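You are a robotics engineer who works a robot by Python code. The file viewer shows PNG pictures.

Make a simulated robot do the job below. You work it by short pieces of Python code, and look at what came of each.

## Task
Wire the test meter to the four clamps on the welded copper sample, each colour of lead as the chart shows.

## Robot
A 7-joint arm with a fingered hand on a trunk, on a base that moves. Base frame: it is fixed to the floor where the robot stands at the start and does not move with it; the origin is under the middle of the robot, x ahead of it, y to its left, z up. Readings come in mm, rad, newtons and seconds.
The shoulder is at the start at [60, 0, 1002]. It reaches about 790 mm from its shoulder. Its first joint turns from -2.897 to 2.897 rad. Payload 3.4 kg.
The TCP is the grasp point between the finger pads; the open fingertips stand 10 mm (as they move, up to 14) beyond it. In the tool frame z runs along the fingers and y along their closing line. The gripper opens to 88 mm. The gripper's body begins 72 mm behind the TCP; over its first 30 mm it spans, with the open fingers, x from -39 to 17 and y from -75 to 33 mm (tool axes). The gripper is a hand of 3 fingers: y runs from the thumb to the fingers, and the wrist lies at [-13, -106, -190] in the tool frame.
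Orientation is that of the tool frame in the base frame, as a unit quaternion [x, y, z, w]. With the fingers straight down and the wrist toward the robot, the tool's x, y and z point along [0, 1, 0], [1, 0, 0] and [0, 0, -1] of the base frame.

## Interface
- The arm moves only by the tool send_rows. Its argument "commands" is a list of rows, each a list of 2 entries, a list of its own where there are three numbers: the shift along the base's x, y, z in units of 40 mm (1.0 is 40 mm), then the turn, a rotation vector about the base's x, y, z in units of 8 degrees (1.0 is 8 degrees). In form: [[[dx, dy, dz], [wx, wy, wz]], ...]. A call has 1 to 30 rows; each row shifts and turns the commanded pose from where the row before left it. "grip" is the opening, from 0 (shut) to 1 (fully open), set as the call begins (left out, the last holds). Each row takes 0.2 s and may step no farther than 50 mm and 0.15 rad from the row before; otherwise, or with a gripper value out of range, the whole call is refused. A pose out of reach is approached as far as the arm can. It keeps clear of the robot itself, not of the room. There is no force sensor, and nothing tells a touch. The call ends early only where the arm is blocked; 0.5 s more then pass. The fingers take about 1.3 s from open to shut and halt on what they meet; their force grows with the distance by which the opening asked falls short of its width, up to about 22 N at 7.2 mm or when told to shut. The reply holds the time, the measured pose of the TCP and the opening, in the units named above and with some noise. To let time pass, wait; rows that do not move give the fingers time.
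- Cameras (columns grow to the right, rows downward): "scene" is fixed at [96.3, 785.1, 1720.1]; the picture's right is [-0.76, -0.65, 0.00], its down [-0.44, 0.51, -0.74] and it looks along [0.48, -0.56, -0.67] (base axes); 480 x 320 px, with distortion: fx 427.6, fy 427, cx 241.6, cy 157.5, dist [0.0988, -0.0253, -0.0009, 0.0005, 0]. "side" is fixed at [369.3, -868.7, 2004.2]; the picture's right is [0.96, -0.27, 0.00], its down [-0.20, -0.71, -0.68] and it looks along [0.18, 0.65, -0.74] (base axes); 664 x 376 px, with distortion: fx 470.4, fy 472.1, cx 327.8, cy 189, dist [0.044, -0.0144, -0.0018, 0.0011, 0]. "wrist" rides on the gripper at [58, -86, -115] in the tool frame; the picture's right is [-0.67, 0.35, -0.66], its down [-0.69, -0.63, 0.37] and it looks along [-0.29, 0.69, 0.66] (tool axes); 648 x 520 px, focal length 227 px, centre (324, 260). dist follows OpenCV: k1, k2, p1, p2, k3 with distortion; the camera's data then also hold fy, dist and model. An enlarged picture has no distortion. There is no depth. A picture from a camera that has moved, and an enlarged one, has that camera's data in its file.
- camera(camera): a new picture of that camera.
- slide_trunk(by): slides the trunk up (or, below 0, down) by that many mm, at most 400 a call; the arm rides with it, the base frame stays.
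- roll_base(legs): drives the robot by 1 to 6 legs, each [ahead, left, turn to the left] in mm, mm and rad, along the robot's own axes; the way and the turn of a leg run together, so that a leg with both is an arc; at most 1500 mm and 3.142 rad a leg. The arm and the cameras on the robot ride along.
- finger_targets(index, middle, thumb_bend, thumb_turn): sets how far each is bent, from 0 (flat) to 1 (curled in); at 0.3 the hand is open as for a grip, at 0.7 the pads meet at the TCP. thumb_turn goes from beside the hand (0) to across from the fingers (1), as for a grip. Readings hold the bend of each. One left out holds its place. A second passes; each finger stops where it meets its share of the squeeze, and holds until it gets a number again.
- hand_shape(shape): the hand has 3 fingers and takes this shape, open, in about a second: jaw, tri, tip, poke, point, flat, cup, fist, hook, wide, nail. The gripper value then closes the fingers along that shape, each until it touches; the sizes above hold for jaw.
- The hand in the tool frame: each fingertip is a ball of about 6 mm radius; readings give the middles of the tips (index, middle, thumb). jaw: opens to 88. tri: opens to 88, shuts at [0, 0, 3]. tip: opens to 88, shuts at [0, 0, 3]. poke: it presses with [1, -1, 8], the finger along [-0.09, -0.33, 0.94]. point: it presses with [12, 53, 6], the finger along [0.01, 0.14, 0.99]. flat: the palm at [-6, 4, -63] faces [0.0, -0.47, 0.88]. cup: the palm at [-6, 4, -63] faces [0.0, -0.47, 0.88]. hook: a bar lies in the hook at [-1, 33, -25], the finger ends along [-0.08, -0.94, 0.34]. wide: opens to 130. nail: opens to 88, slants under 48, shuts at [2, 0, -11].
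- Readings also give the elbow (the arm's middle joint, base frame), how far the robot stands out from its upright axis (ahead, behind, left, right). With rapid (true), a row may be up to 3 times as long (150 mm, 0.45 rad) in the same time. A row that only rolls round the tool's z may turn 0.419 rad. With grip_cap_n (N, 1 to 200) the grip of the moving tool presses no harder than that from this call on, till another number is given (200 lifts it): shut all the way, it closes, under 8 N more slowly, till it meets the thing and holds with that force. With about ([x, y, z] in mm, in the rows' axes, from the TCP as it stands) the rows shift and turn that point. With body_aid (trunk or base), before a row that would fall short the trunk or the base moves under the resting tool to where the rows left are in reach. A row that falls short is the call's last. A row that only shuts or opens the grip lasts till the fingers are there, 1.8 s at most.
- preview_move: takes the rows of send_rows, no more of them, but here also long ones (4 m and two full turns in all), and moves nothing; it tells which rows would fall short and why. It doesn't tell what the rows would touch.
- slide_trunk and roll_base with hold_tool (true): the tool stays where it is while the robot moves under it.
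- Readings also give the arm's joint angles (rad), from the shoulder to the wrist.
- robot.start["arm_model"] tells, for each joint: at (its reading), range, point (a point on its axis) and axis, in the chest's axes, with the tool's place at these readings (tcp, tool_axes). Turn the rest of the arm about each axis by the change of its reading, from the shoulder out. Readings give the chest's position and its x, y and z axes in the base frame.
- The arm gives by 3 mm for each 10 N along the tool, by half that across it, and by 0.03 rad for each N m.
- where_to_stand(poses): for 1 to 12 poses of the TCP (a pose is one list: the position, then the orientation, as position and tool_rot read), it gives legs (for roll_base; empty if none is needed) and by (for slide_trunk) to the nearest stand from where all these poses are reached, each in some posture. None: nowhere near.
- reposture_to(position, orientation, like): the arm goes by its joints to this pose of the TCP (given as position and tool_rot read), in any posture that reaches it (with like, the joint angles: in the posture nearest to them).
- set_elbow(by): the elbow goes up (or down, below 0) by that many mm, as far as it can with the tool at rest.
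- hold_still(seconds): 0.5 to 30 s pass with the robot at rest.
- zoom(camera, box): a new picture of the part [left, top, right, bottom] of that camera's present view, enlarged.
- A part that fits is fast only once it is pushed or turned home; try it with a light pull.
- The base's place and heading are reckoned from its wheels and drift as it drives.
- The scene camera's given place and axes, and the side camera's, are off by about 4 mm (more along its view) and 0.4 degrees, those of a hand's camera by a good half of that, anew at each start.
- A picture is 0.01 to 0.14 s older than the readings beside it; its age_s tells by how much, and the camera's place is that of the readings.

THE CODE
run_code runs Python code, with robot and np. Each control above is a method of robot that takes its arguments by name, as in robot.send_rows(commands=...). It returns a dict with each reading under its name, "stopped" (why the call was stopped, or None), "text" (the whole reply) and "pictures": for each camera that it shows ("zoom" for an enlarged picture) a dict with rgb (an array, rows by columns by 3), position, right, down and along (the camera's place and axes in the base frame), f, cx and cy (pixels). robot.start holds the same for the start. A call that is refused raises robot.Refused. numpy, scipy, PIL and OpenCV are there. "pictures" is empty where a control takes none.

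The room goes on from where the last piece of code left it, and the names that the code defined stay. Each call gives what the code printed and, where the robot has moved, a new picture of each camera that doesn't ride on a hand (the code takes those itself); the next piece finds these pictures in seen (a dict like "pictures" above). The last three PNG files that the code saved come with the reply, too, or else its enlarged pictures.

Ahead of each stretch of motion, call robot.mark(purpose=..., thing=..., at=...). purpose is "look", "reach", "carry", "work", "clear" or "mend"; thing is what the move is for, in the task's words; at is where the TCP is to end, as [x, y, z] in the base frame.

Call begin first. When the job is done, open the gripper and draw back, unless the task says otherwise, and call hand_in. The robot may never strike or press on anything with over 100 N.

Request:
begin()

```text
The code runs in /workdir/runs/start0.
clock: 0.0
position: [362.7, -162.7, 1169.6]
tool_rot: [0.708, 0.707, 0.0, -0.001]
width: 87.9
shape: jaw
bend: [0.3, 0.3, 0.3, 0.97]
fingertips: [[5.2, 48.7, 1.9], [-8.6, 49.8, 3.6], [-0.2, -50.6, 0.9]]
joint angles: [-0.319, -0.391, -0.726, 1.616, 0.007, 1.229, -0.449]
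elbow: [-2.6, -44.7, 1251.7]
trunk travel left (down, up): [-475.0, 115.0]
robot x, y, heading: [-0.4, -2.3, -0.0]
stands out: [427.0, 245.0, 240.0, 236.0]
chest position: [-1.1, 0.1, 1001.9]
chest axes: [[1.0, 0.0, 0.0007], [0.0, 1.0, -0.0002], [-0.0007, 0.0002, 1.0]]
at 0 s; pictures: scene, side
```

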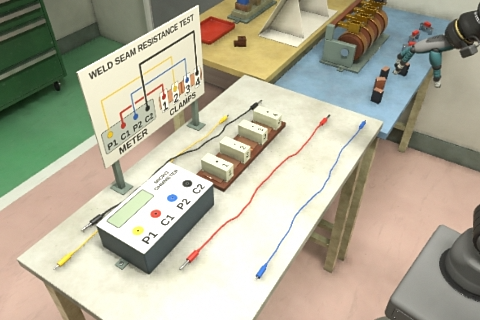

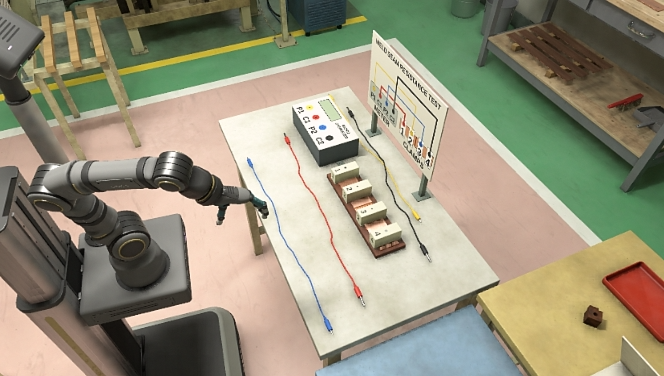

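```python
from PIL import Image
import cv2, json
print(robot.start.keys())
print(robot.start['arm_model'])
for k,v in robot.start['pictures'].items():
    print(k,{a:b for a,b in v.items() if a!='rgb'})
def save(p,name):
    Image.fromarray(p['rgb']).save(name)
Z={}
def zoom(cam,box,name):
    r=robot.zoom(camera=cam,box=box)
    p=r['pictures']['zoom']; Z[name]=p; save(p,name+'.png'); print(name,p['rgb'].shape,{a:b for a,b in p.items() if a!='rgb'})
    return p
zoom('scene',[70,0,220,170],'chart')
zoom('scene',[40,150,240,290],'meter')
zoom('scene',[180,85,330,200],'clamps')
```

```text
dict_keys(['stopped', 'text', 'clock', 'position', 'tool_rot', 'width', 'shape', 'bend', 'fingertips', 'joint angles', 'elbow', 'trunk travel left (down, up)', 'robot x, y, heading', 'stands out', 'chest position', 'chest axes', 'pictures', 'arm_model'])
{'at': [-0.31922, -0.3913, -0.72623, 1.616, 0.00785, 1.22871, -0.44785], 'range': [[-2.86234, 2.86234], [-1.46608, 2.05949], [-2.56563, 2.56563], [0.03491, 2.56563], [-2.86234, 2.86234], [-2.00713, 2.00713], [-3.00197, 3.00197]], 'point': [[60.6, -0.2, -153.2], [60.7, -0.2, 0.3], [32.5, -9.6, 72.5], [-3.7, -45.6, 250.8], [72.7, -90.9, 307.0], [258.7, -177.1, 358.2], [300.8, -177.0, 302.2]], 'axis': [[-0.0007, 0.0002, -1.0], [-0.3138, 0.9495, 0.0005], [-0.3615, -0.1199, 0.9246], [0.3484, 0.9025, 0.2532], [0.8803, -0.4078, 0.2424], [0.3459, 0.9014, 0.2606], [0.6012, 0.0003, -0.7991]], 'slides': [False, False, False, False, False, False, False], 'tcp': [364.4, -164.3, 168.3], 'tool_axes': [[-0.0002, 1.0, 0.0003], [1.0, 0.0002, -0.0008], [-0.0008, 0.0003, -1.0]]}
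scene {'position': array([  96.3,  785.1, 1720.1]), 'right': array([-0.758 , -0.6522,  0.    ]), 'down': array([-0.4381,  0.5092, -0.7408]), 'along': array([ 0.4832, -0.5615, -0.6717]), 'f': 427.6, 'cx': 241.6, 'cy': 157.5, 'fy': 427.0, 'dist': array([ 0.0988, -0.0253, -0.0009,  0.0005,  0.    ]), 'model': 'radial', 'age_s': 0.074}
wrist {'position': array([ 277.4, -106.4, 1282.4]), 'right': array([ 0.3499, -0.6691,  0.6557]), 'down': array([-0.6286, -0.6866, -0.3652]), 'along': array([ 0.6946, -0.2844, -0.6607]), 'f': 227.0, 'cx': 324.0, 'cy': 260.0, 'age_s': 0.028}
side {'position': array([ 369.3, -868.7, 2004.2]), 'right': array([ 0.9634, -0.2681,  0.    ]), 'down': array([-0.1978, -0.7105, -0.6753]), 'along': array([ 0.1811,  0.6506, -0.7375]), 'f': 470.4, 'cx': 327.8, 'cy': 189.0, 'fy': 472.1, 'dist': array([ 0.044 , -0.0144, -0.0018,  0.0011,  0.    ]), 'model': 'radial', 'age_s': 0.057}
chart (320, 480, 3) {'position': array([  96.3,  785.1, 1720.1]), 'right': array([-0.758 , -0.6522,  0.    ]), 'down': array([-0.4381,  0.5092, -0.7408]), 'along': array([ 0.4832, -0.5615, -0.6717]), 'f': 814.0, 'cx': 421.3, 'cy': 296.0, 'age_s': 0.074}
meter (320, 480, 3) {'position': array([  96.3,  785.1, 1720.1]), 'right': array([-0.758 , -0.6522,  0.    ]), 'down': array([-0.4381,  0.5092, -0.7408]), 'along': array([ 0.4832, -0.5615, -0.6717]), 'f': 983.6, 'cx': 469.3, 'cy': 17.2, 'age_s': 0.074}
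clamps (320, 480, 3) {'position': array([  96.3,  785.1, 1720.1]), 'right': array([-0.758 , -0.6522,  0.    ]), 'down': array([-0.4381,  0.5092, -0.7408]), 'along': array([ 0.4832, -0.5615, -0.6717]), 'f': 1191.5, 'cx': 203.0, 'cy': 201.5, 'age_s': 0.074}
at 0 s; pictures: chart.png, meter.png, clamps.png
```

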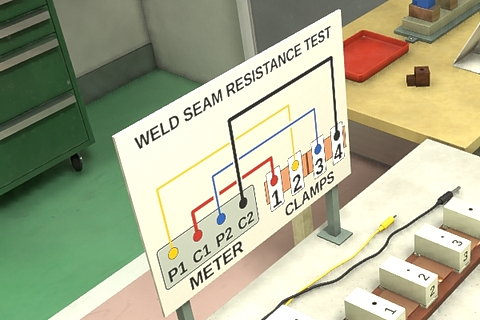

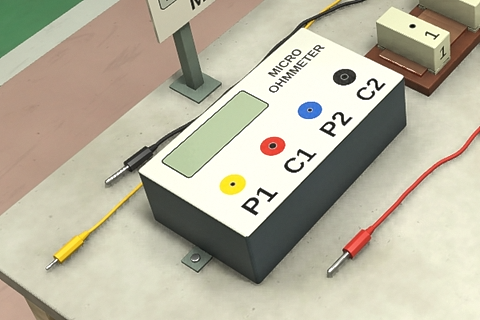

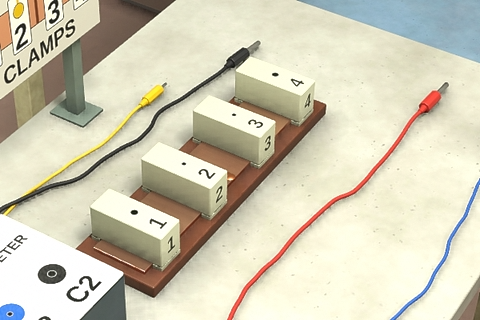

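```python
zoom('side',[270,80,400,180],'s_meter')
zoom('side',[310,150,450,275],'s_clamps')
r=robot.camera(camera='wrist'); save(r['pictures']['wrist'],'w0.png')
```

```text
s_meter (377, 664, 3) {'position': array([ 369.3, -868.7, 2004.2]), 'right': array([ 0.9634, -0.2681,  0.    ]), 'down': array([-0.1978, -0.7105, -0.6753]), 'along': array([ 0.1811,  0.6506, -0.7375]), 'f': 1784.8, 'cx': 304.8, 'cy': 410.6, 'age_s': 0.057}
s_clamps (377, 664, 3) {'position': array([ 369.3, -868.7, 2004.2]), 'right': array([ 0.9634, -0.2681,  0.    ]), 'down': array([-0.1978, -0.7105, -0.6753]), 'along': array([ 0.1811,  0.6506, -0.7375]), 'f': 1422.8, 'cx': 174.8, 'cy': 117.4, 'age_s': 0.057}
at 0 s; pictures: s_meter.png, s_clamps.png, w0.png
```

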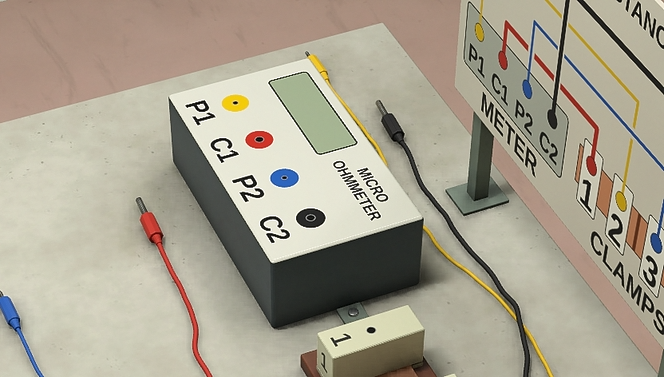

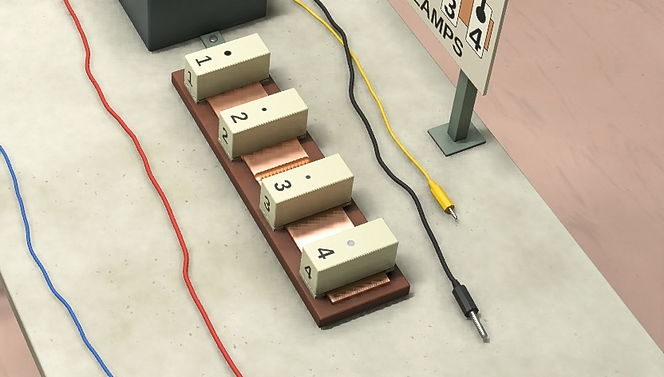

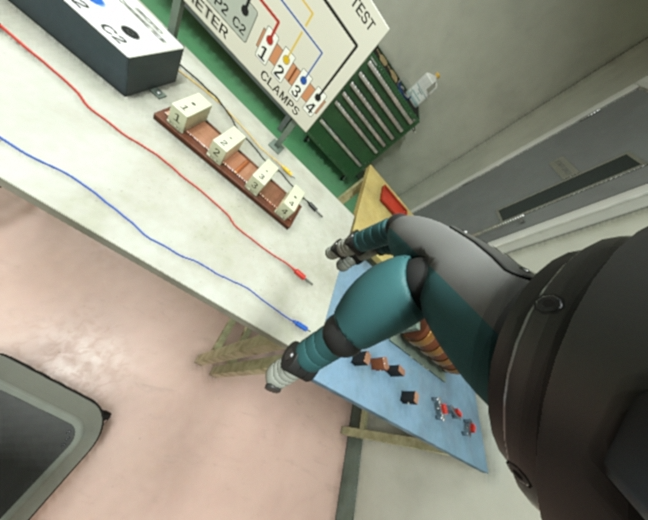

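```python
def ray(p,u,v):
    x=(u-p['cx'])/p['f']; y=(v-p['cy'])/p.get('fy',p['f'])
    if 'dist' in p:
        q=cv2.undistortPoints(np.array([[[u,v]]],float),np.array([[p['f'],0,p['cx']],[0,p['fy'],p['cy']],[0,0,1]]),np.array(p['dist']))[0,0]; x,y=q
    d=np.array(p['along'])+x*np.array(p['right'])+y*np.array(p['down'])
    return np.array(p['position'],float),d/np.linalg.norm(d)
def tri(*obs):
    A=np.zeros((3,3));b=np.zeros(3);R=[]
    for p,u,v in obs:
        o,d=ray(p,u,v);M=np.eye(3)-np.outer(d,d);A+=M;b+=M@o;R.append((o,M))
    X=np.linalg.solve(A,b)
    return X,[round(float(np.linalg.norm(M@(X-o))),2) for o,M in R]
def onz(p,u,v,z):
    o,d=ray(p,u,v); return o+d*(z-o[2])/d[2]
def proj(p,X):
    X=np.array(X,float)-np.array(p['position'])
    c=np.array([X@np.array(p['right']),X@np.array(p['down']),X@np.array(p['along'])])
    x,y=c[0]/c[2],c[1]/c[2]
    if 'dist' in p:
        k1,k2,p1,p2,k3=p['dist'];r2=x*x+y*y;s=1+k1*r2+k2*r2*r2
        x,y=x*s+2*p1*x*y+p2*(r2+2*x*x),y*s+p1*(r2+2*y*y)+2*p2*x*y
    return np.array([p['cx']+p['f']*x,p['cy']+p.get('fy',p['f'])*y])
def zc(cam,u,v,name,mag=6,verbose=False):
    W,H={'scene':(480,320),'side':(664,376),'wrist':(648,520)}[cam]
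    w,h=W/mag,H/mag
    u=min(max(u,w/2),W-w/2); v=min(max(v,h/2),H-h/2)
    r=robot.zoom(camera=cam,box=[u-w/2,v-h/2,u+w/2,v+h/2])
    p=r['pictures']['zoom']; Z[name]=p
    return p
def sheet(names,out,cols=2,scale=1):
    ims=[Z[n]['rgb'] for n in names]
    h=max(i.shape[0] for i in ims);w=max(i.shape[1] for i in ims)
    rows=(len(ims)+cols-1)//cols
    S=np.zeros((rows*h,cols*w,3),np.uint8)
    for k,i in enumerate(ims):
        S[(k//cols)*h:(k//cols)*h+i.shape[0],(k%cols)*w:(k%cols)*w+i.shape[1]]=i
    if scale!=1: S=cv2.resize(S,None,fx=scale,fy=scale,interpolation=cv2.INTER_CUBIC)
    Image.fromarray(S).save(out)
zc('scene',163,207,'a1',5); zc('scene',235,142,'a2',5)
zc('side',320,122,'b1',6); zc('side',365,202,'b2',5)
sheet(['a1','a2'],'A.png'); sheet(['b1','b2'],'B.png')
```

```text
at 0 s; pictures: A.png, B.png
```

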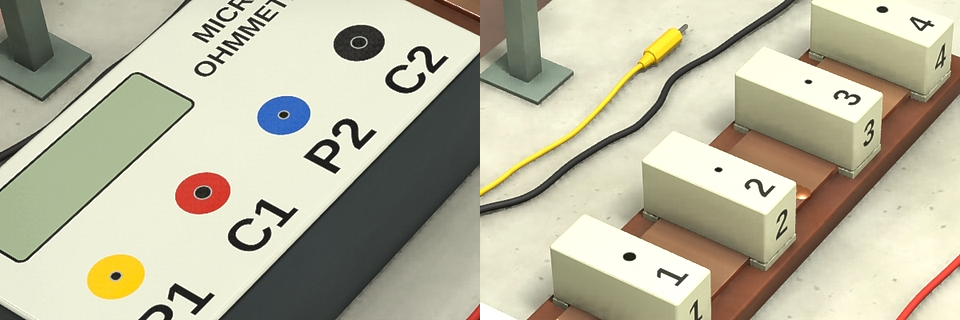

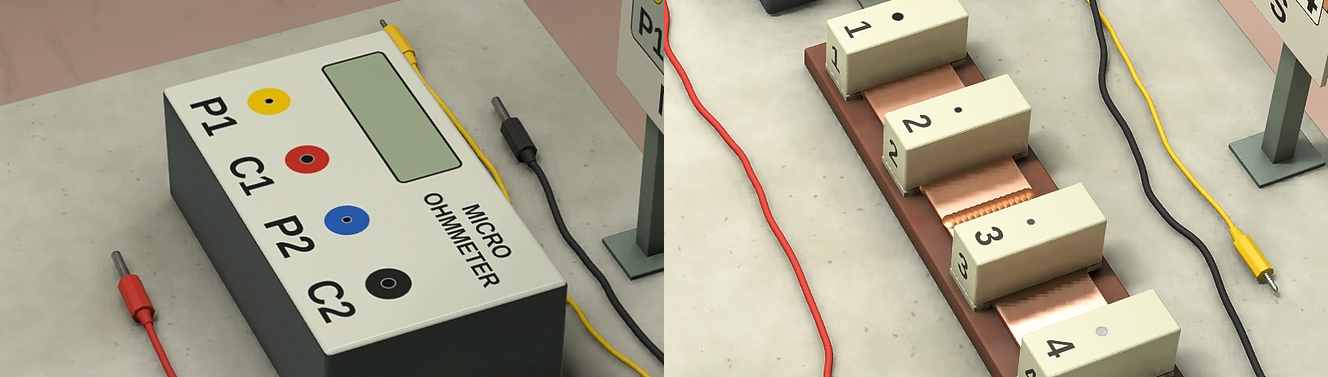

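```python
S={}
obs={'P1':(('a1',116,276),('b1',269.5,101)),'C1':(('a1',202.5,192),('b1',307,159)),'P2':(('a1',283.7,115),('b1',346.7,219.5)),'C2':(('a1',358.7,43),('b1',388.3,283)),
'1':(('a2',149,256.5),('b2',897.5-664,16.5)),'2':(('a2',238.3,169.5),('b2',958-664,110)),'3':(('a2',328.3,81.7),('b2',1030.7-664,222)),'4':(('a2',401.7,9),('b2',1102-664,331))}
for k,(a,b) in obs.items():
    X,e=tri((Z[a[0]],a[1],a[2]),(Z[b[0]],b[1],b[2])); S[k]=X; print(k,X.round(1),e)
# plugs
for n,(u,v) in {'rA':(189,260),'rB':(325,119),'bA':(261,271),'bB':(362,125),'yA':(63,261),'yB':(224,120),'kA':(93,221),'kB':(256,105)}.items():
    zc('scene',u,v,'sc_'+n,8)
for n,(u,v) in {'rA':(287,139),'rB':(359,293),'bA':(250,163),'bB':(328,325),'yA':(331,97),'yB':(416,215),'kA':(349,112),'kB':(425,252)}.items():
    zc('side',u,v,'si_'+n,10)
N=['rA','rB','bA','bB','yA','yB','kA','kB']
sheet(['sc_'+n for n in N],'A.png',cols=3); sheet(['si_'+n for n in N[:4]],'B.png',cols=2);sheet(['si_'+n for n in N[4:]],'C.png',cols=2)
```

```text
P1 [674.3 473.8 940.1] [0.18, 0.18]
C1 [682.5 414.8 939.7] [0.39, 0.39]
P2 [690.8 355.8 939. ] [0.15, 0.15]
C2 [699.3 296.8 938.2] [0.1, 0.1]
1 [717.5 168.6 914.4] [0.15, 0.15]
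2 [730.1  79.4 913.5] [0.05, 0.05]
3 [744.1 -19.5 912.5] [0.09, 0.09]
4 [ 757.  -108.5  911.9] [0.12, 0.12]
at 0 s; pictures: A.png, B.png, C.png
```

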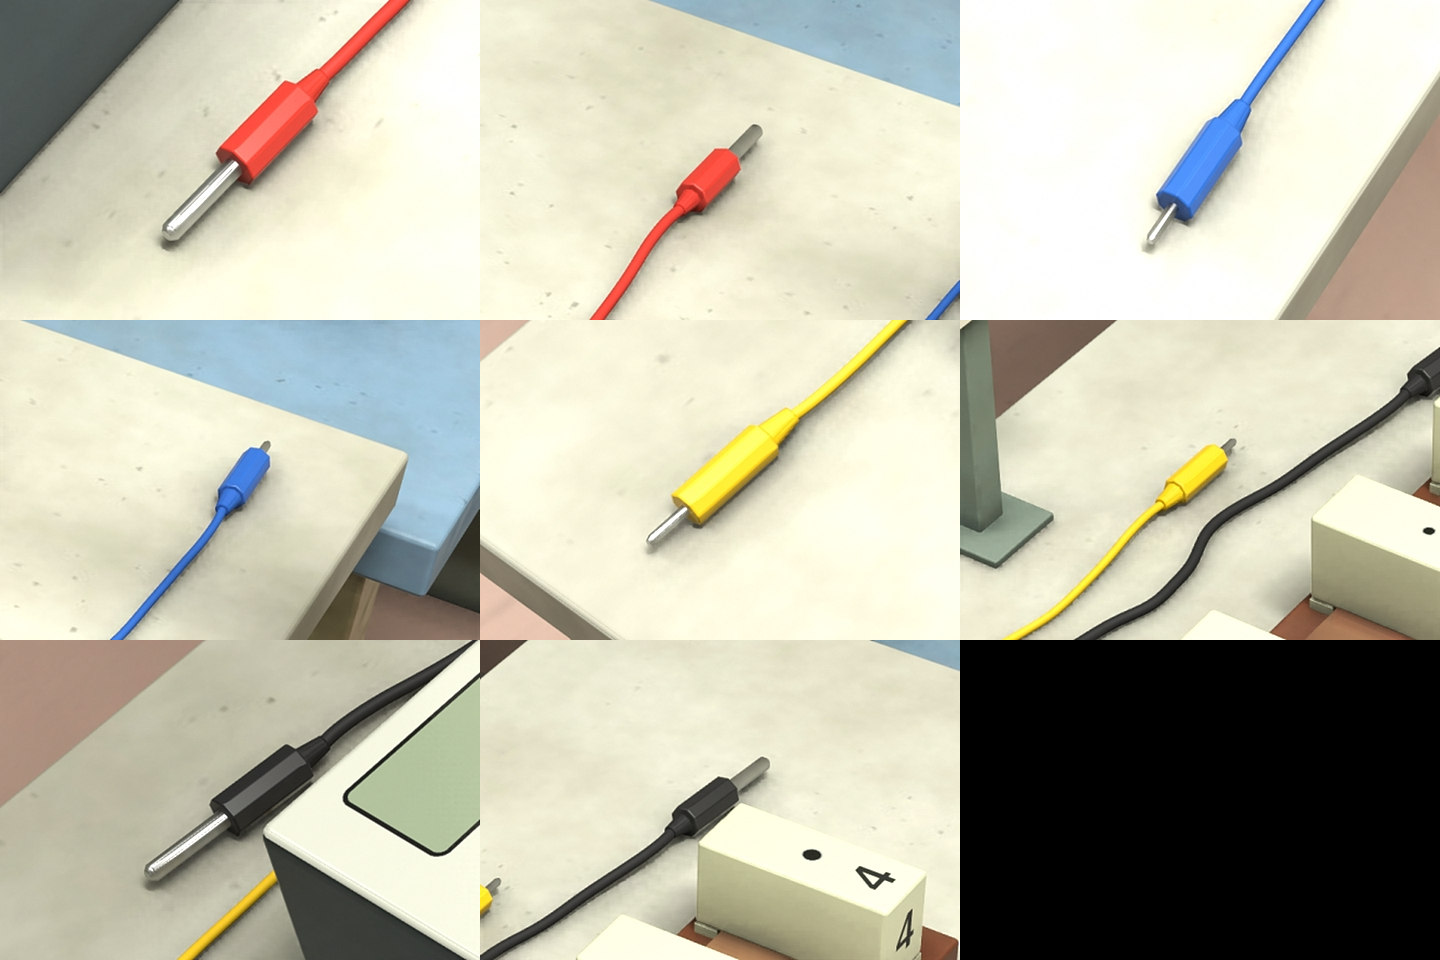

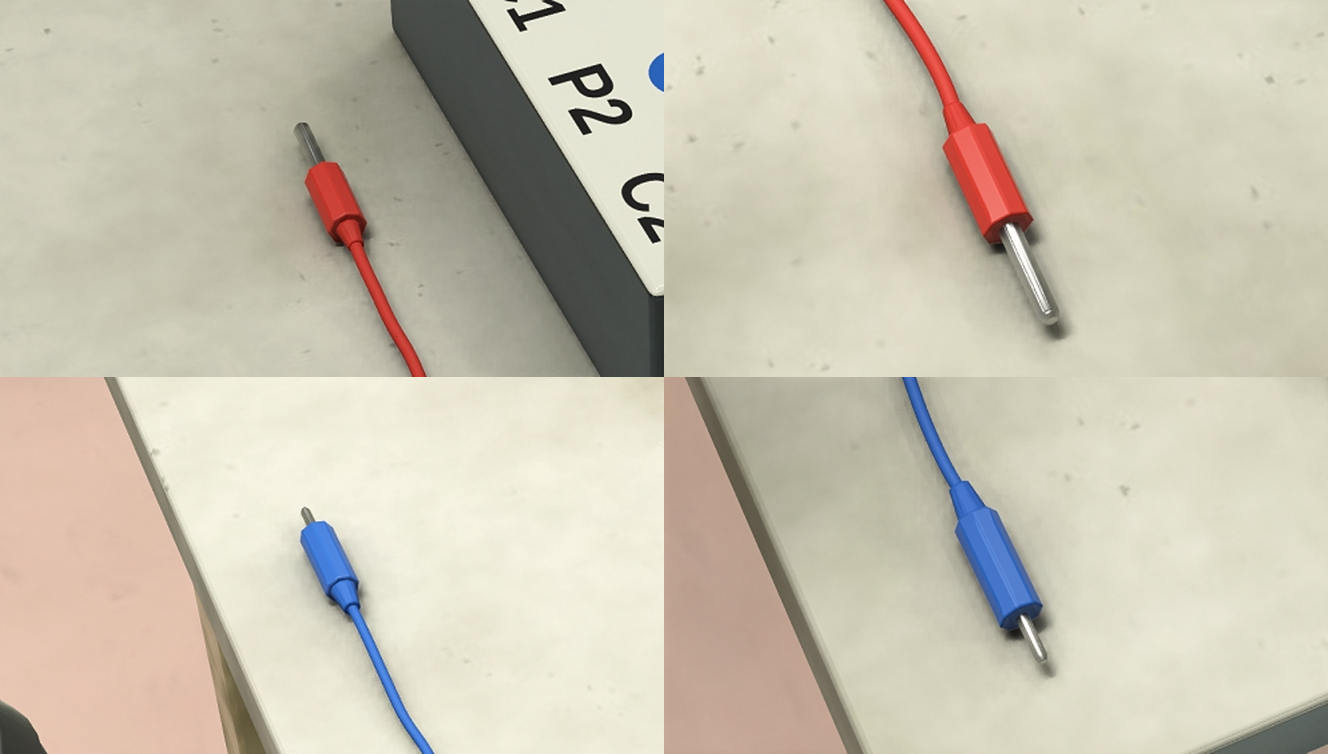

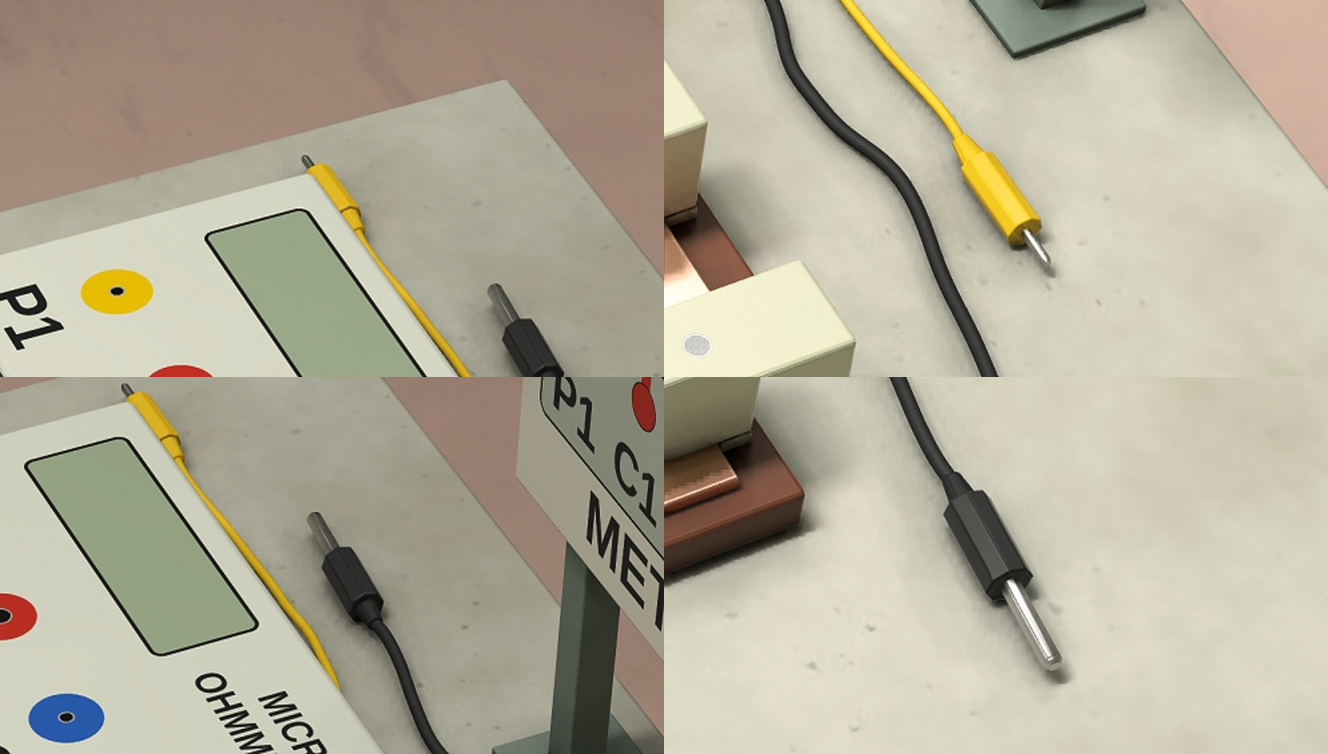

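```python
po={'rA':((169,235),(325,74),(301,126),(355,243)),
'rB':((277,129),(201,209),(387,320),(288,104)),
'bA':((190,246),(284,102),(305,133),(353,231)),
'bB':((267,124),(223,190),(380,283),(295,107)),
'yA':((170,225),(314,93),(306,158),(358,228)),
'yB':((273,121),(202,184),(384,263),(295,137)),
'kA':((150,234),(325,101),(314,138),(374,246)),
'kB':((286,122),(191,191),(390,288),(287,99))}
PL={}
for n,(t1,b1,t2,b2) in po.items():
    T,e=tri((Z['sc_'+n],*t1),(Z['si_'+n],*t2));B,e2=tri((Z['sc_'+n],*b1),(Z['si_'+n],*b2))
    d=T-B;PL[n]=(T,B)
    print(n,T.round(1),e,B.round(1),e2,'len',np.linalg.norm(d).round(1),'ang',np.degrees(np.arctan2(d[1],d[0])).round(1))
sc=robot.start['pictures']['scene'];si=robot.start['pictures']['side']
for nm,a,b in [('tab near right',(382,122),(321,358)),('tab far left',(19,259),(345,88)),('tab far right',(245,76),(499,281)),('meter near left',(143,254),(292,104)),('meter near right',(214,185),(320,149)),('meter far right',(170,162),(359,138)),('chart top left',(77,70),(373,30)),('chart top right',(198,4),(449,109)),('chart bot right',(204,93),(432,181))]:
    print(nm,*tri((sc,*a),(si,*b)))
Image.fromarray(cv2.resize(sc['rgb'],None,fx=3,fy=3,interpolation=cv2.INTER_CUBIC)).save('A.png')
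Image.fromarray(cv2.resize(si['rgb'],None,fx=2,fy=2,interpolation=cv2.INTER_CUBIC)).save('B.png')
```

```text
rA [569.2 452.  862.6] [0.52, 0.52] [574.4 383.2 863.2] [0.42, 0.42] len 69.0 ang 94.3
rB [ 632.8 -292.4  854.6] [0.39, 0.39] [ 626.4 -223.   856.5] [0.16, 0.16] len 69.7 ang -84.8
bA [419.5 362.6 858.4] [1.15, 1.15] [428.  308.5 859.8] [1.48, 1.48] len 54.8 ang 98.9
bB [ 528.8 -345.4  852.3] [0.58, 0.58] [ 520.3 -292.5  853.7] [0.36, 0.36] len 53.6 ang -80.8
yA [790.  635.2 861.9] [0.42, 0.42] [796.5 582.4 864.2] [0.5, 0.5] len 53.3 ang 97.0
yB [891.8 -69.1 856.1] [0.56, 0.56] [883.6 -16.1 857.9] [0.89, 0.89] len 53.7 ang -81.3
kA [837.5 532.6 864. ] [0.53, 0.53] [840.6 464.  863.7] [0.01, 0.01] len 68.6 ang 92.6
kB [ 860.5 -211.   856.2] [0.72, 0.72] [ 857.7 -142.2  857.9] [0.76, 0.76] len 68.9 ang -87.6
tab near right [ 487.13700291 -390.3542333   839.01864387] [2.93, 2.93]
tab far left [873.88931315 668.69986797 856.70517311] [5.02, 5.02]
tab far right [1024.7065322  -312.52602363  842.23089078] [1.13, 1.13]
meter near left [615.96961507 507.81512784 941.5689874 ] [0.68, 0.68]
meter near right [651.38113092 253.19432849 934.36731459] [3.98, 3.98]
meter far right [795.49804799 269.49194675 936.92318444] [1.29, 1.29]
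chart top left [ 871.4675183   408.0432303  1247.42508996] [0.6, 0.6]
chart top right [ 934.9061301    -8.68103746 1239.87569391] [0.35, 0.35]
chart bot right [936.24764329  -4.16987218 960.50509231] [3.62, 3.62]
at 0 s; pictures: A.png, B.png
```

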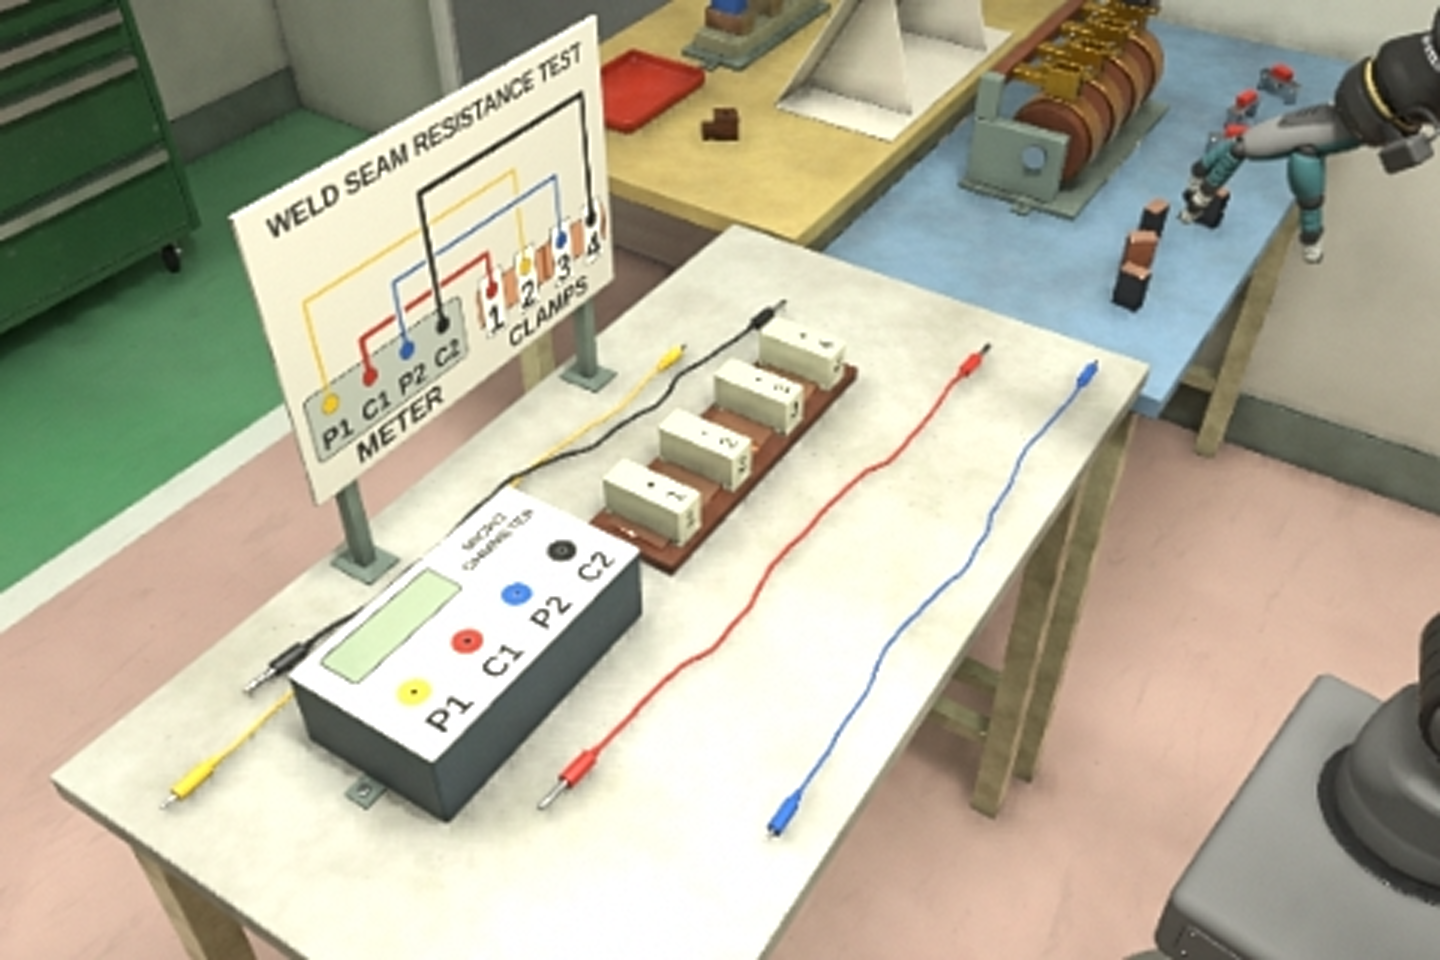

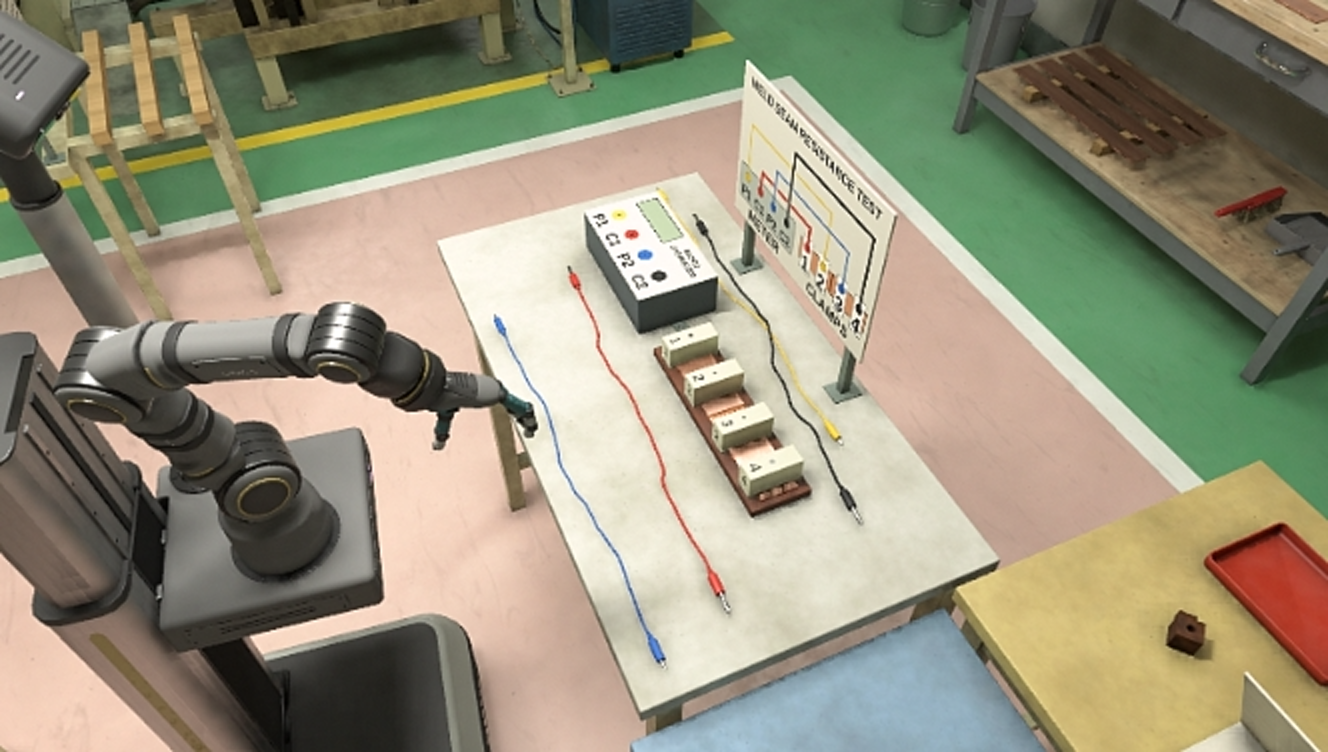

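```python
zc('side',225,195,'h1',5); zc('scene',435,50,'h2',4.5); zc('side',378,160,'x1',6); zc('side',160,285,'r1',2.2)
sheet(['h1','h2'],'A.png',scale=1.3); sheet(['x1','r1'],'B.png')
zc('wrist',360,310,'w1',2.5); sheet(['w1'],'C.png',cols=1,scale=1.5)
```

```text
at 0 s; pictures: A.png, B.png, C.png
```

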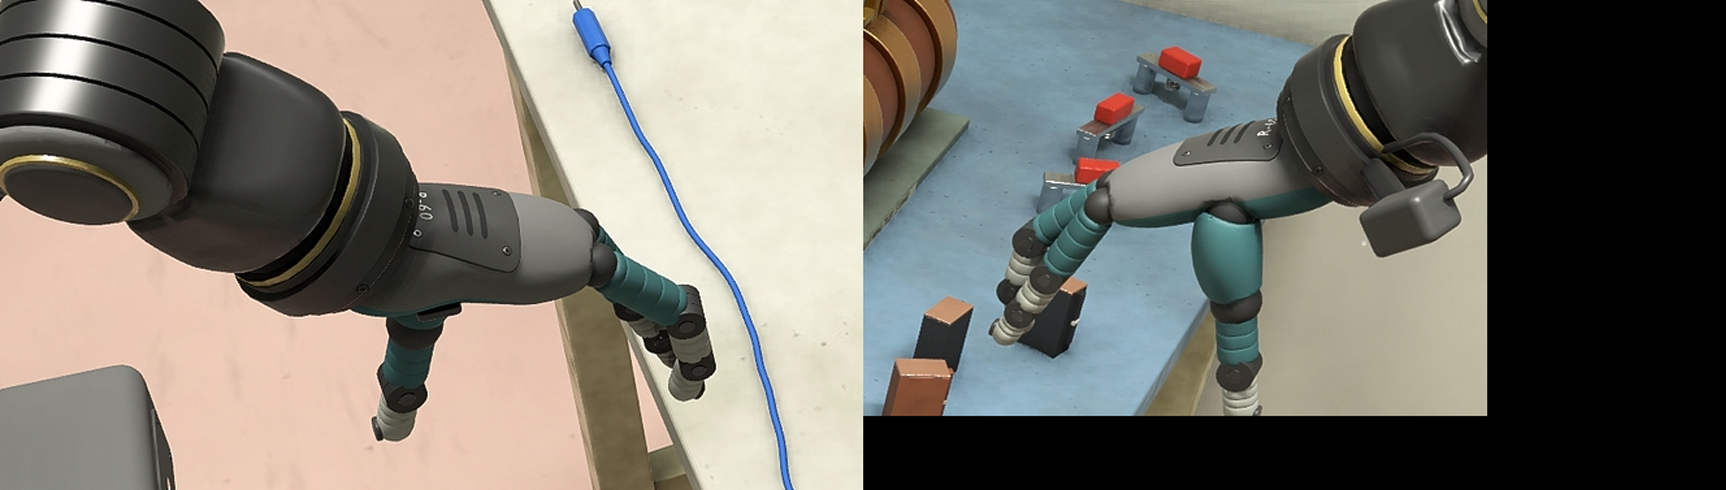

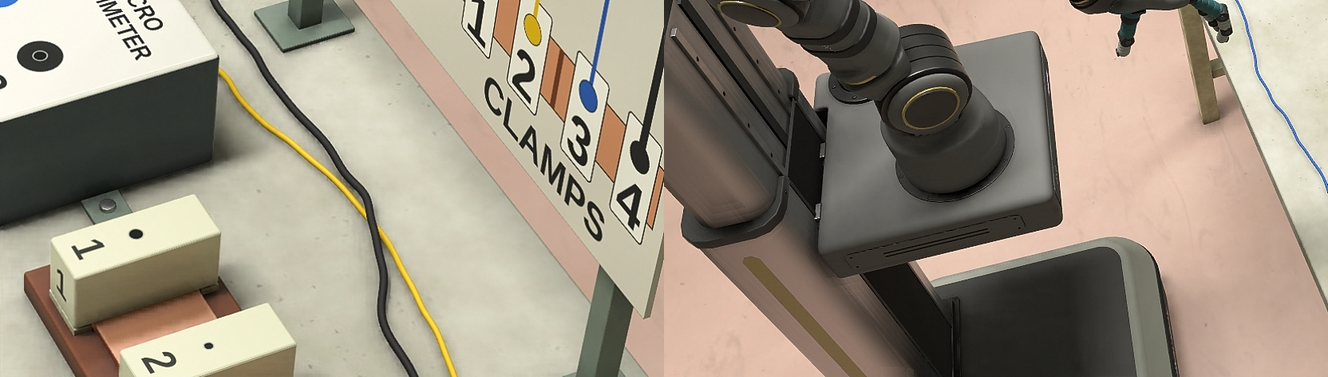

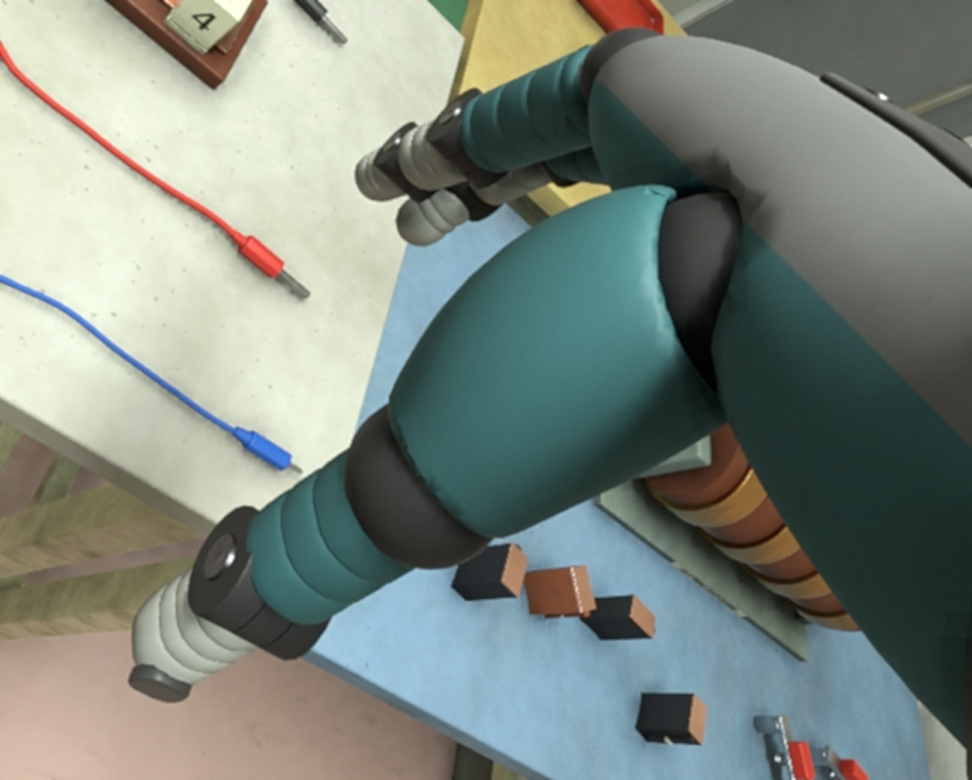

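```python
from scipy.spatial.transform import Rotation as Rot
st=robot.start
P0=np.array(st['position']);R0=Rot.from_quat(st['tool_rot']).as_matrix()
def tool_on_x(p,u,v,x):
    o,d=ray(p,u,v);o=R0.T@(o-P0);d=R0.T@d;return (o+d*(x-o[0])/d[0]).round(1)
for n,(u,v),x in [('th tip',(393,425),0),('th IP',(404,398),-8),('th MCP',(415,325),0),('m MCP',(603,265),-13),('m PIP',(686,322),-18),('m DIP',(700,368),-16),('m tip',(684,387),-9)]:
    print(n,tool_on_x(Z['h1'],u/1.3,v/1.3,x))
for n,(u,v),x in [('i MCP',(1100,207),9),('i PIP',(1043,280),14),('i DIP',(1017,320),12),('i tip',(1002,333),5),('th CMC',(1228,212),3),('th MCP',(1238,308),3),('th IP',(1236,377),8),('cam',(1410,218),58)]:
    print(n,tool_on_x(Z['h2'],(u-863)/1.3,v/1.3,x))
# platform
print('platform',onz(Z['r1'],1058-664,198,830),onz(Z['r1'],1036-664,33,830),'arm foot',onz(Z['r1'],952-664,150,830))
print(tri((sc,1325/3,678/3),(Z['r1'],1057-664,197)))
for z in (150,250,300): print('base',z,onz(Z['r1'],1150-664,260,z))
w=st['pictures']['wrist']
print('wrist cam in tool',R0.T@(w['position']-P0),R0.T@w['right'],R0.T@w['down'],R0.T@w['along'])
names=[]
for n,X in [('C2',S['C2']),('1',(S['1']+S['2'])/2),('3',(S['3']+S['4'])/2),('rB',sum(PL['rB'])/2),('bB',sum(PL['bB'])/2),('kB',(sum(PL['kB'])+sum(PL['yB']))/4)]:
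    u,v=proj(w,X); zc('wrist',u,v,'w0_'+n,6); names.append('w0_'+n)
sheet(names,'A.png',cols=3)
```

```text
th tip [  0.  -51.9   4. ]
th IP [ -8.  -45.4 -18.4]
th MCP [  0.  -36.4 -44.9]
m MCP [-13.   28.2 -70.2]
m PIP [-18.   52.1 -39.2]
m DIP [-16.   54.6 -11.5]
m tip [-9.  48.6  5.3]
i MCP [  9.   26.4 -63.1]
i PIP [ 14.   38.8 -28. ]
i DIP [12.  45.5 -6. ]
i tip [ 5.  52.5  6.2]
th CMC [  3.  -19.8 -74.7]
th MCP [  3.  -34.9 -38.4]
th IP [  8.  -43.9 -13.1]
cam [  58.   -93.5 -120.9]
platform [179.36694036 -97.32086994 830.        ] [169.80861974 187.81790112 830.        ] arm foot [ 49.88123109  13.57299034 830.        ]
(array([175.28474196, -95.56257932, 829.61436415]), [2.91, 2.91])
base 150 [229.66102103 163.8945906  150.        ]
base 250 [237.19197665 108.20509699 250.        ]
base 300 [240.95745445  80.36035018 300.        ]
wrist cam in tool [  56.33855885  -85.53889627 -112.59966258] [-0.66767763  0.34991692 -0.65713929] [-0.68800355 -0.62711242  0.36511598] [-0.28435016  0.69593482  0.65931535]
at 0 s; pictures: A.png
```

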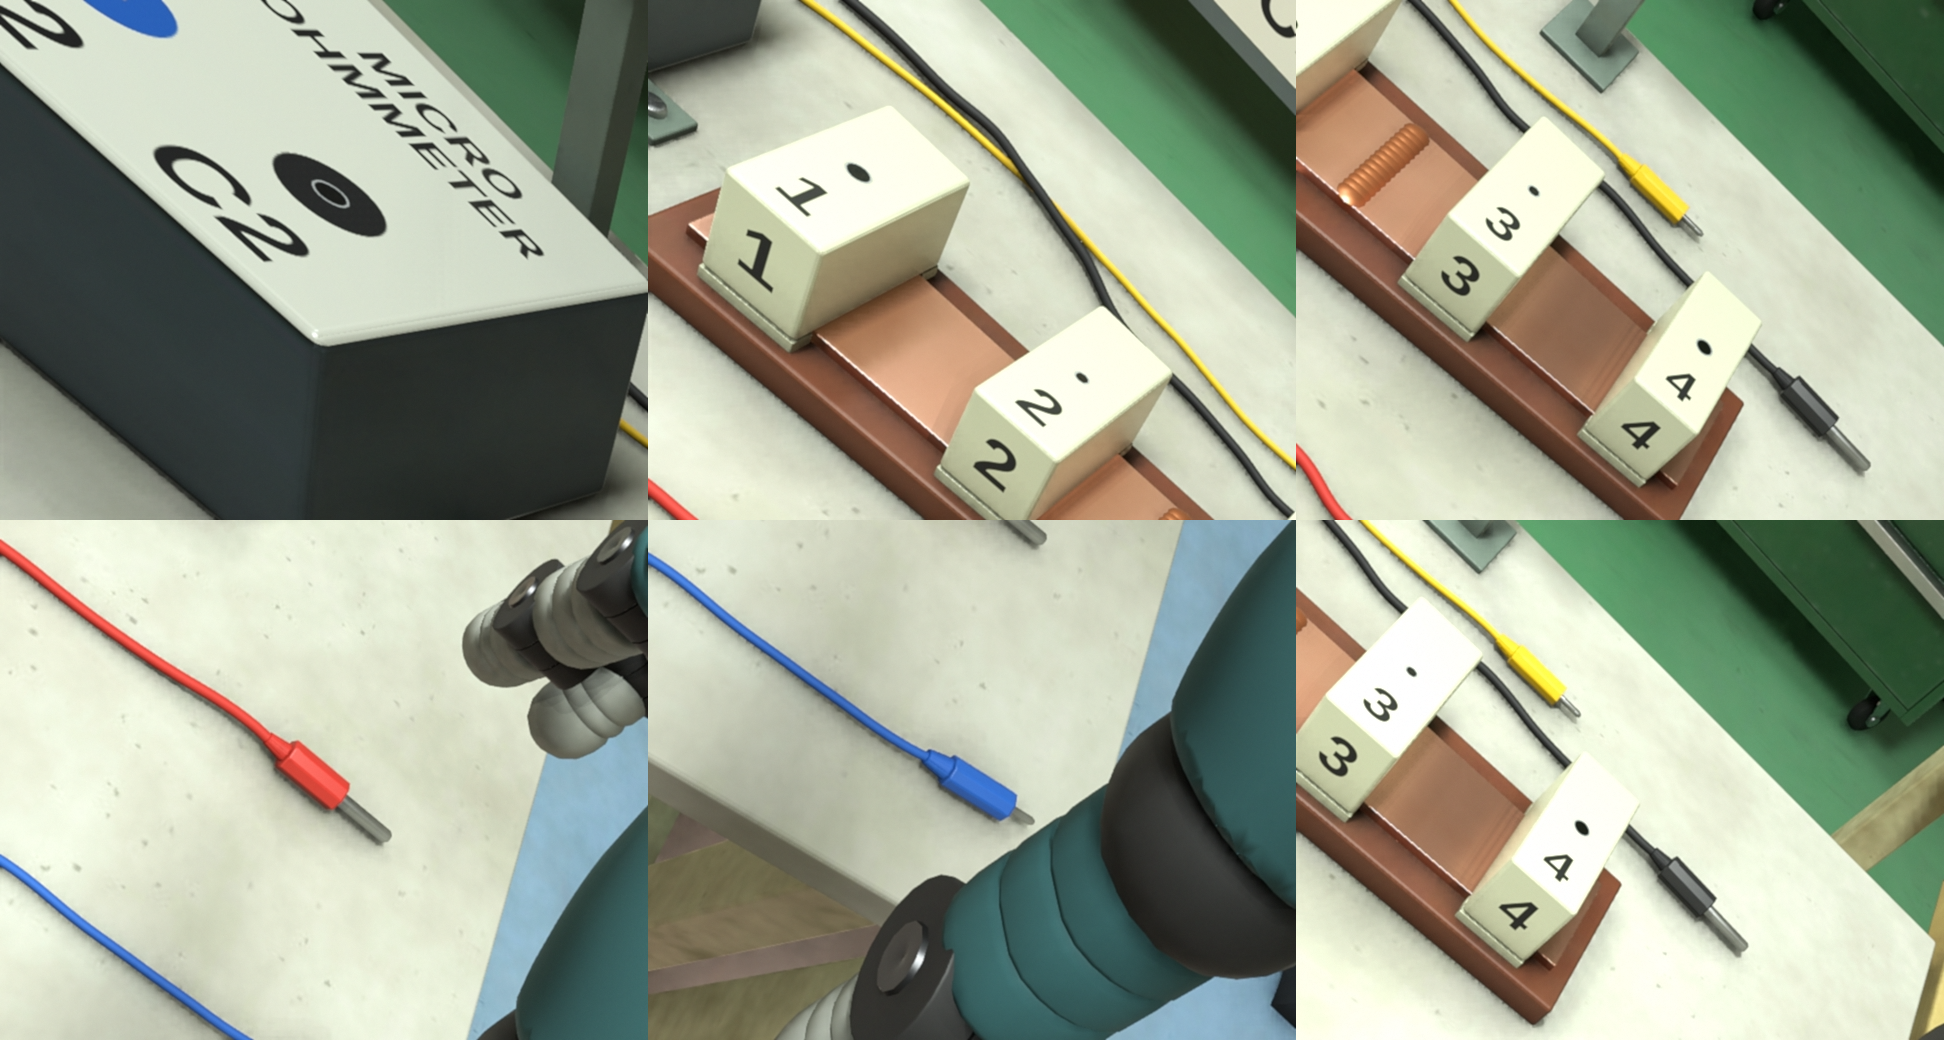

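```python
L=[]
for i in range(8):
    r=robot.camera(camera='wrist'); p=r['pictures']['wrist']
    if i==0: print(r.keys(), r['text'])
    print(r.get('clock'),r.get('position'),r.get('tool_rot'),p['position'],p['along'],r.get('fingertips'),r.get('joint angles'))
```

```text
dict_keys(['stopped', 'text', 'taken', 'pictures']) taken
None None None [ 277.4 -106.4 1282.4] [ 0.6946 -0.2844 -0.6607] None None
None None None [ 277.4 -106.4 1282.4] [ 0.6946 -0.2844 -0.6607] None None
None None None [ 277.4 -106.4 1282.4] [ 0.6946 -0.2844 -0.6607] None None
None None None [ 277.4 -106.4 1282.4] [ 0.6946 -0.2844 -0.6607] None None
None None None [ 277.4 -106.4 1282.4] [ 0.6946 -0.2844 -0.6607] None None
None None None [ 277.4 -106.4 1282.4] [ 0.6946 -0.2844 -0.6607] None None
None None None [ 277.4 -106.4 1282.4] [ 0.6946 -0.2844 -0.6607] None None
None None None [ 277.4 -106.4 1282.4] [ 0.6946 -0.2844 -0.6607] None None
at 0 s; pictures: none, as the robot has not moved
```

```python
from scipy.optimize import least_squares
from scipy.ndimage import map_coordinates, gaussian_filter
def unit(v): v=np.array(v,float); return v/np.linalg.norm(v)
def projN(p,X):
    X=np.atleast_2d(np.array(X,float))-np.array(p['position'])
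    z=X@np.array(p['along'])
    return np.stack([p['cx']+p['f']*(X@np.array(p['right']))/z,p['cy']+p['f']*(X@np.array(p['down']))/z],1)
# plug: origin at the body's front face, a = axis toward the pin tip
DIM={'thick':dict(R=7.7,Lb=32,rp=3.0,Lp=27,Lk=10),'thin':dict(R=6.6,Lb=31,rp=1.7,Lp=13,Lk=10)}
def sil(p,F,a,D):
    """silhouette sample points (3D), outward dirs (3D), tag"""
    c=np.array(p['position']); v=unit(F-c); n=unit(np.cross(a,v)); m=np.cross(n,a); m=m*np.sign(m@v)  # m: radial, away from camera
    ca=a@v  # >0: pin points away from camera
    sa=np.sqrt(1-ca*ca)
    P=[];Nn=[];T=[]
    for s in (1,-1):
        for t in np.linspace(2,D['Lb']-2,10): P.append(F-a*t+s*n*D['R']);Nn.append(s*n);T.append('body')
        t0=1.5+(D['R']*ca/sa if ca>0 else 0)
        t1=D['Lp']-D['rp']*1.3
        if t1>t0:
            for t in np.linspace(t0,t1,max(3,int((t1-t0)/1.8))): P.append(F+a*t+s*n*D['rp']);Nn.append(s*n);T.append('pin')
    w=unit(a-v*ca)
    for ph in (-.7,-.35,0,.35,.7):
        d=w*np.cos(ph)+n*np.sin(ph); P.append(F+a*(D['Lp']-D['rp'])+d*D['rp']);Nn.append(d);T.append('tip')
    # rim arcs of the body
    for ph in (-1.0,-.8,.8,1.0):
        d=m*np.cos(ph)*(-np.sign(ca))+n*np.sin(ph); P.append(F+d*D['R']);Nn.append(unit(w*np.cos(ph)+n*np.sin(ph)*abs(ca)));T.append('front')
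        d=m*np.cos(ph)*(np.sign(ca))+n*np.sin(ph); P.append(F-a*D['Lb']+d*D['R']);Nn.append(unit(-w*np.cos(ph)+n*np.sin(ph)*abs(ca)));T.append('back')
    return np.array(P),np.array(Nn),T
def overlay(p,F,a,D,crop=None,scale=2,extra=()):
    P,Nn,T=sil(p,F,a,D); q=projN(p,P)
    im=cv2.resize(p['rgb'],None,fx=scale,fy=scale,interpolation=cv2.INTER_CUBIC)
    q=(q+0.5-HALF)*scale-0.5
    for x,y in q: cv2.circle(im,(int(round(x*8)),int(round(y*8))),10,(0,255,0),-1,cv2.LINE_AA,3)
    for X in extra:
        x,y=(projN(p,X)[0]+0.5-HALF)*scale-0.5; cv2.drawMarker(im,(int(round(x)),int(round(y))),(255,0,255),cv2.MARKER_CROSS,10,1)
    if crop:
        c=q.mean(0).astype(int); im=np.pad(im,((crop,crop),(crop,crop),(0,0))); 
        c=np.clip(c,0,[im.shape[1]-2*crop,im.shape[0]-2*crop]); im=im[c[1]:c[1]+2*crop,c[0]:c[0]+2*crop]
    return im
HALF=0.0
def grid(ims,out,cols):
    h=max(i.shape[0] for i in ims);w=max(i.shape[1] for i in ims);rows=(len(ims)+cols-1)//cols
    Sx=np.zeros((rows*h,cols*w,3),np.uint8)
    for k,i in enumerate(ims): Sx[(k//cols)*h:(k//cols)*h+i.shape[0],(k%cols)*w:(k%cols)*w+i.shape[1]]=i
    Image.fromarray(Sx).save(out)
ims=[]
for n in ['rA','rB','bB','yA']:
    T,B=PL[n];a=unit(T-B);D=DIM['thick' if n[0] in 'rk' else 'thin'];F=T-a*D['Lp']
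    ims+= [overlay(Z['sc_'+n],F,a,D,crop=220),overlay(Z['si_'+n],F,a,D,crop=220)]
grid(ims,'A.png',4)
```

```text
at 0 s; pictures: A.png
```

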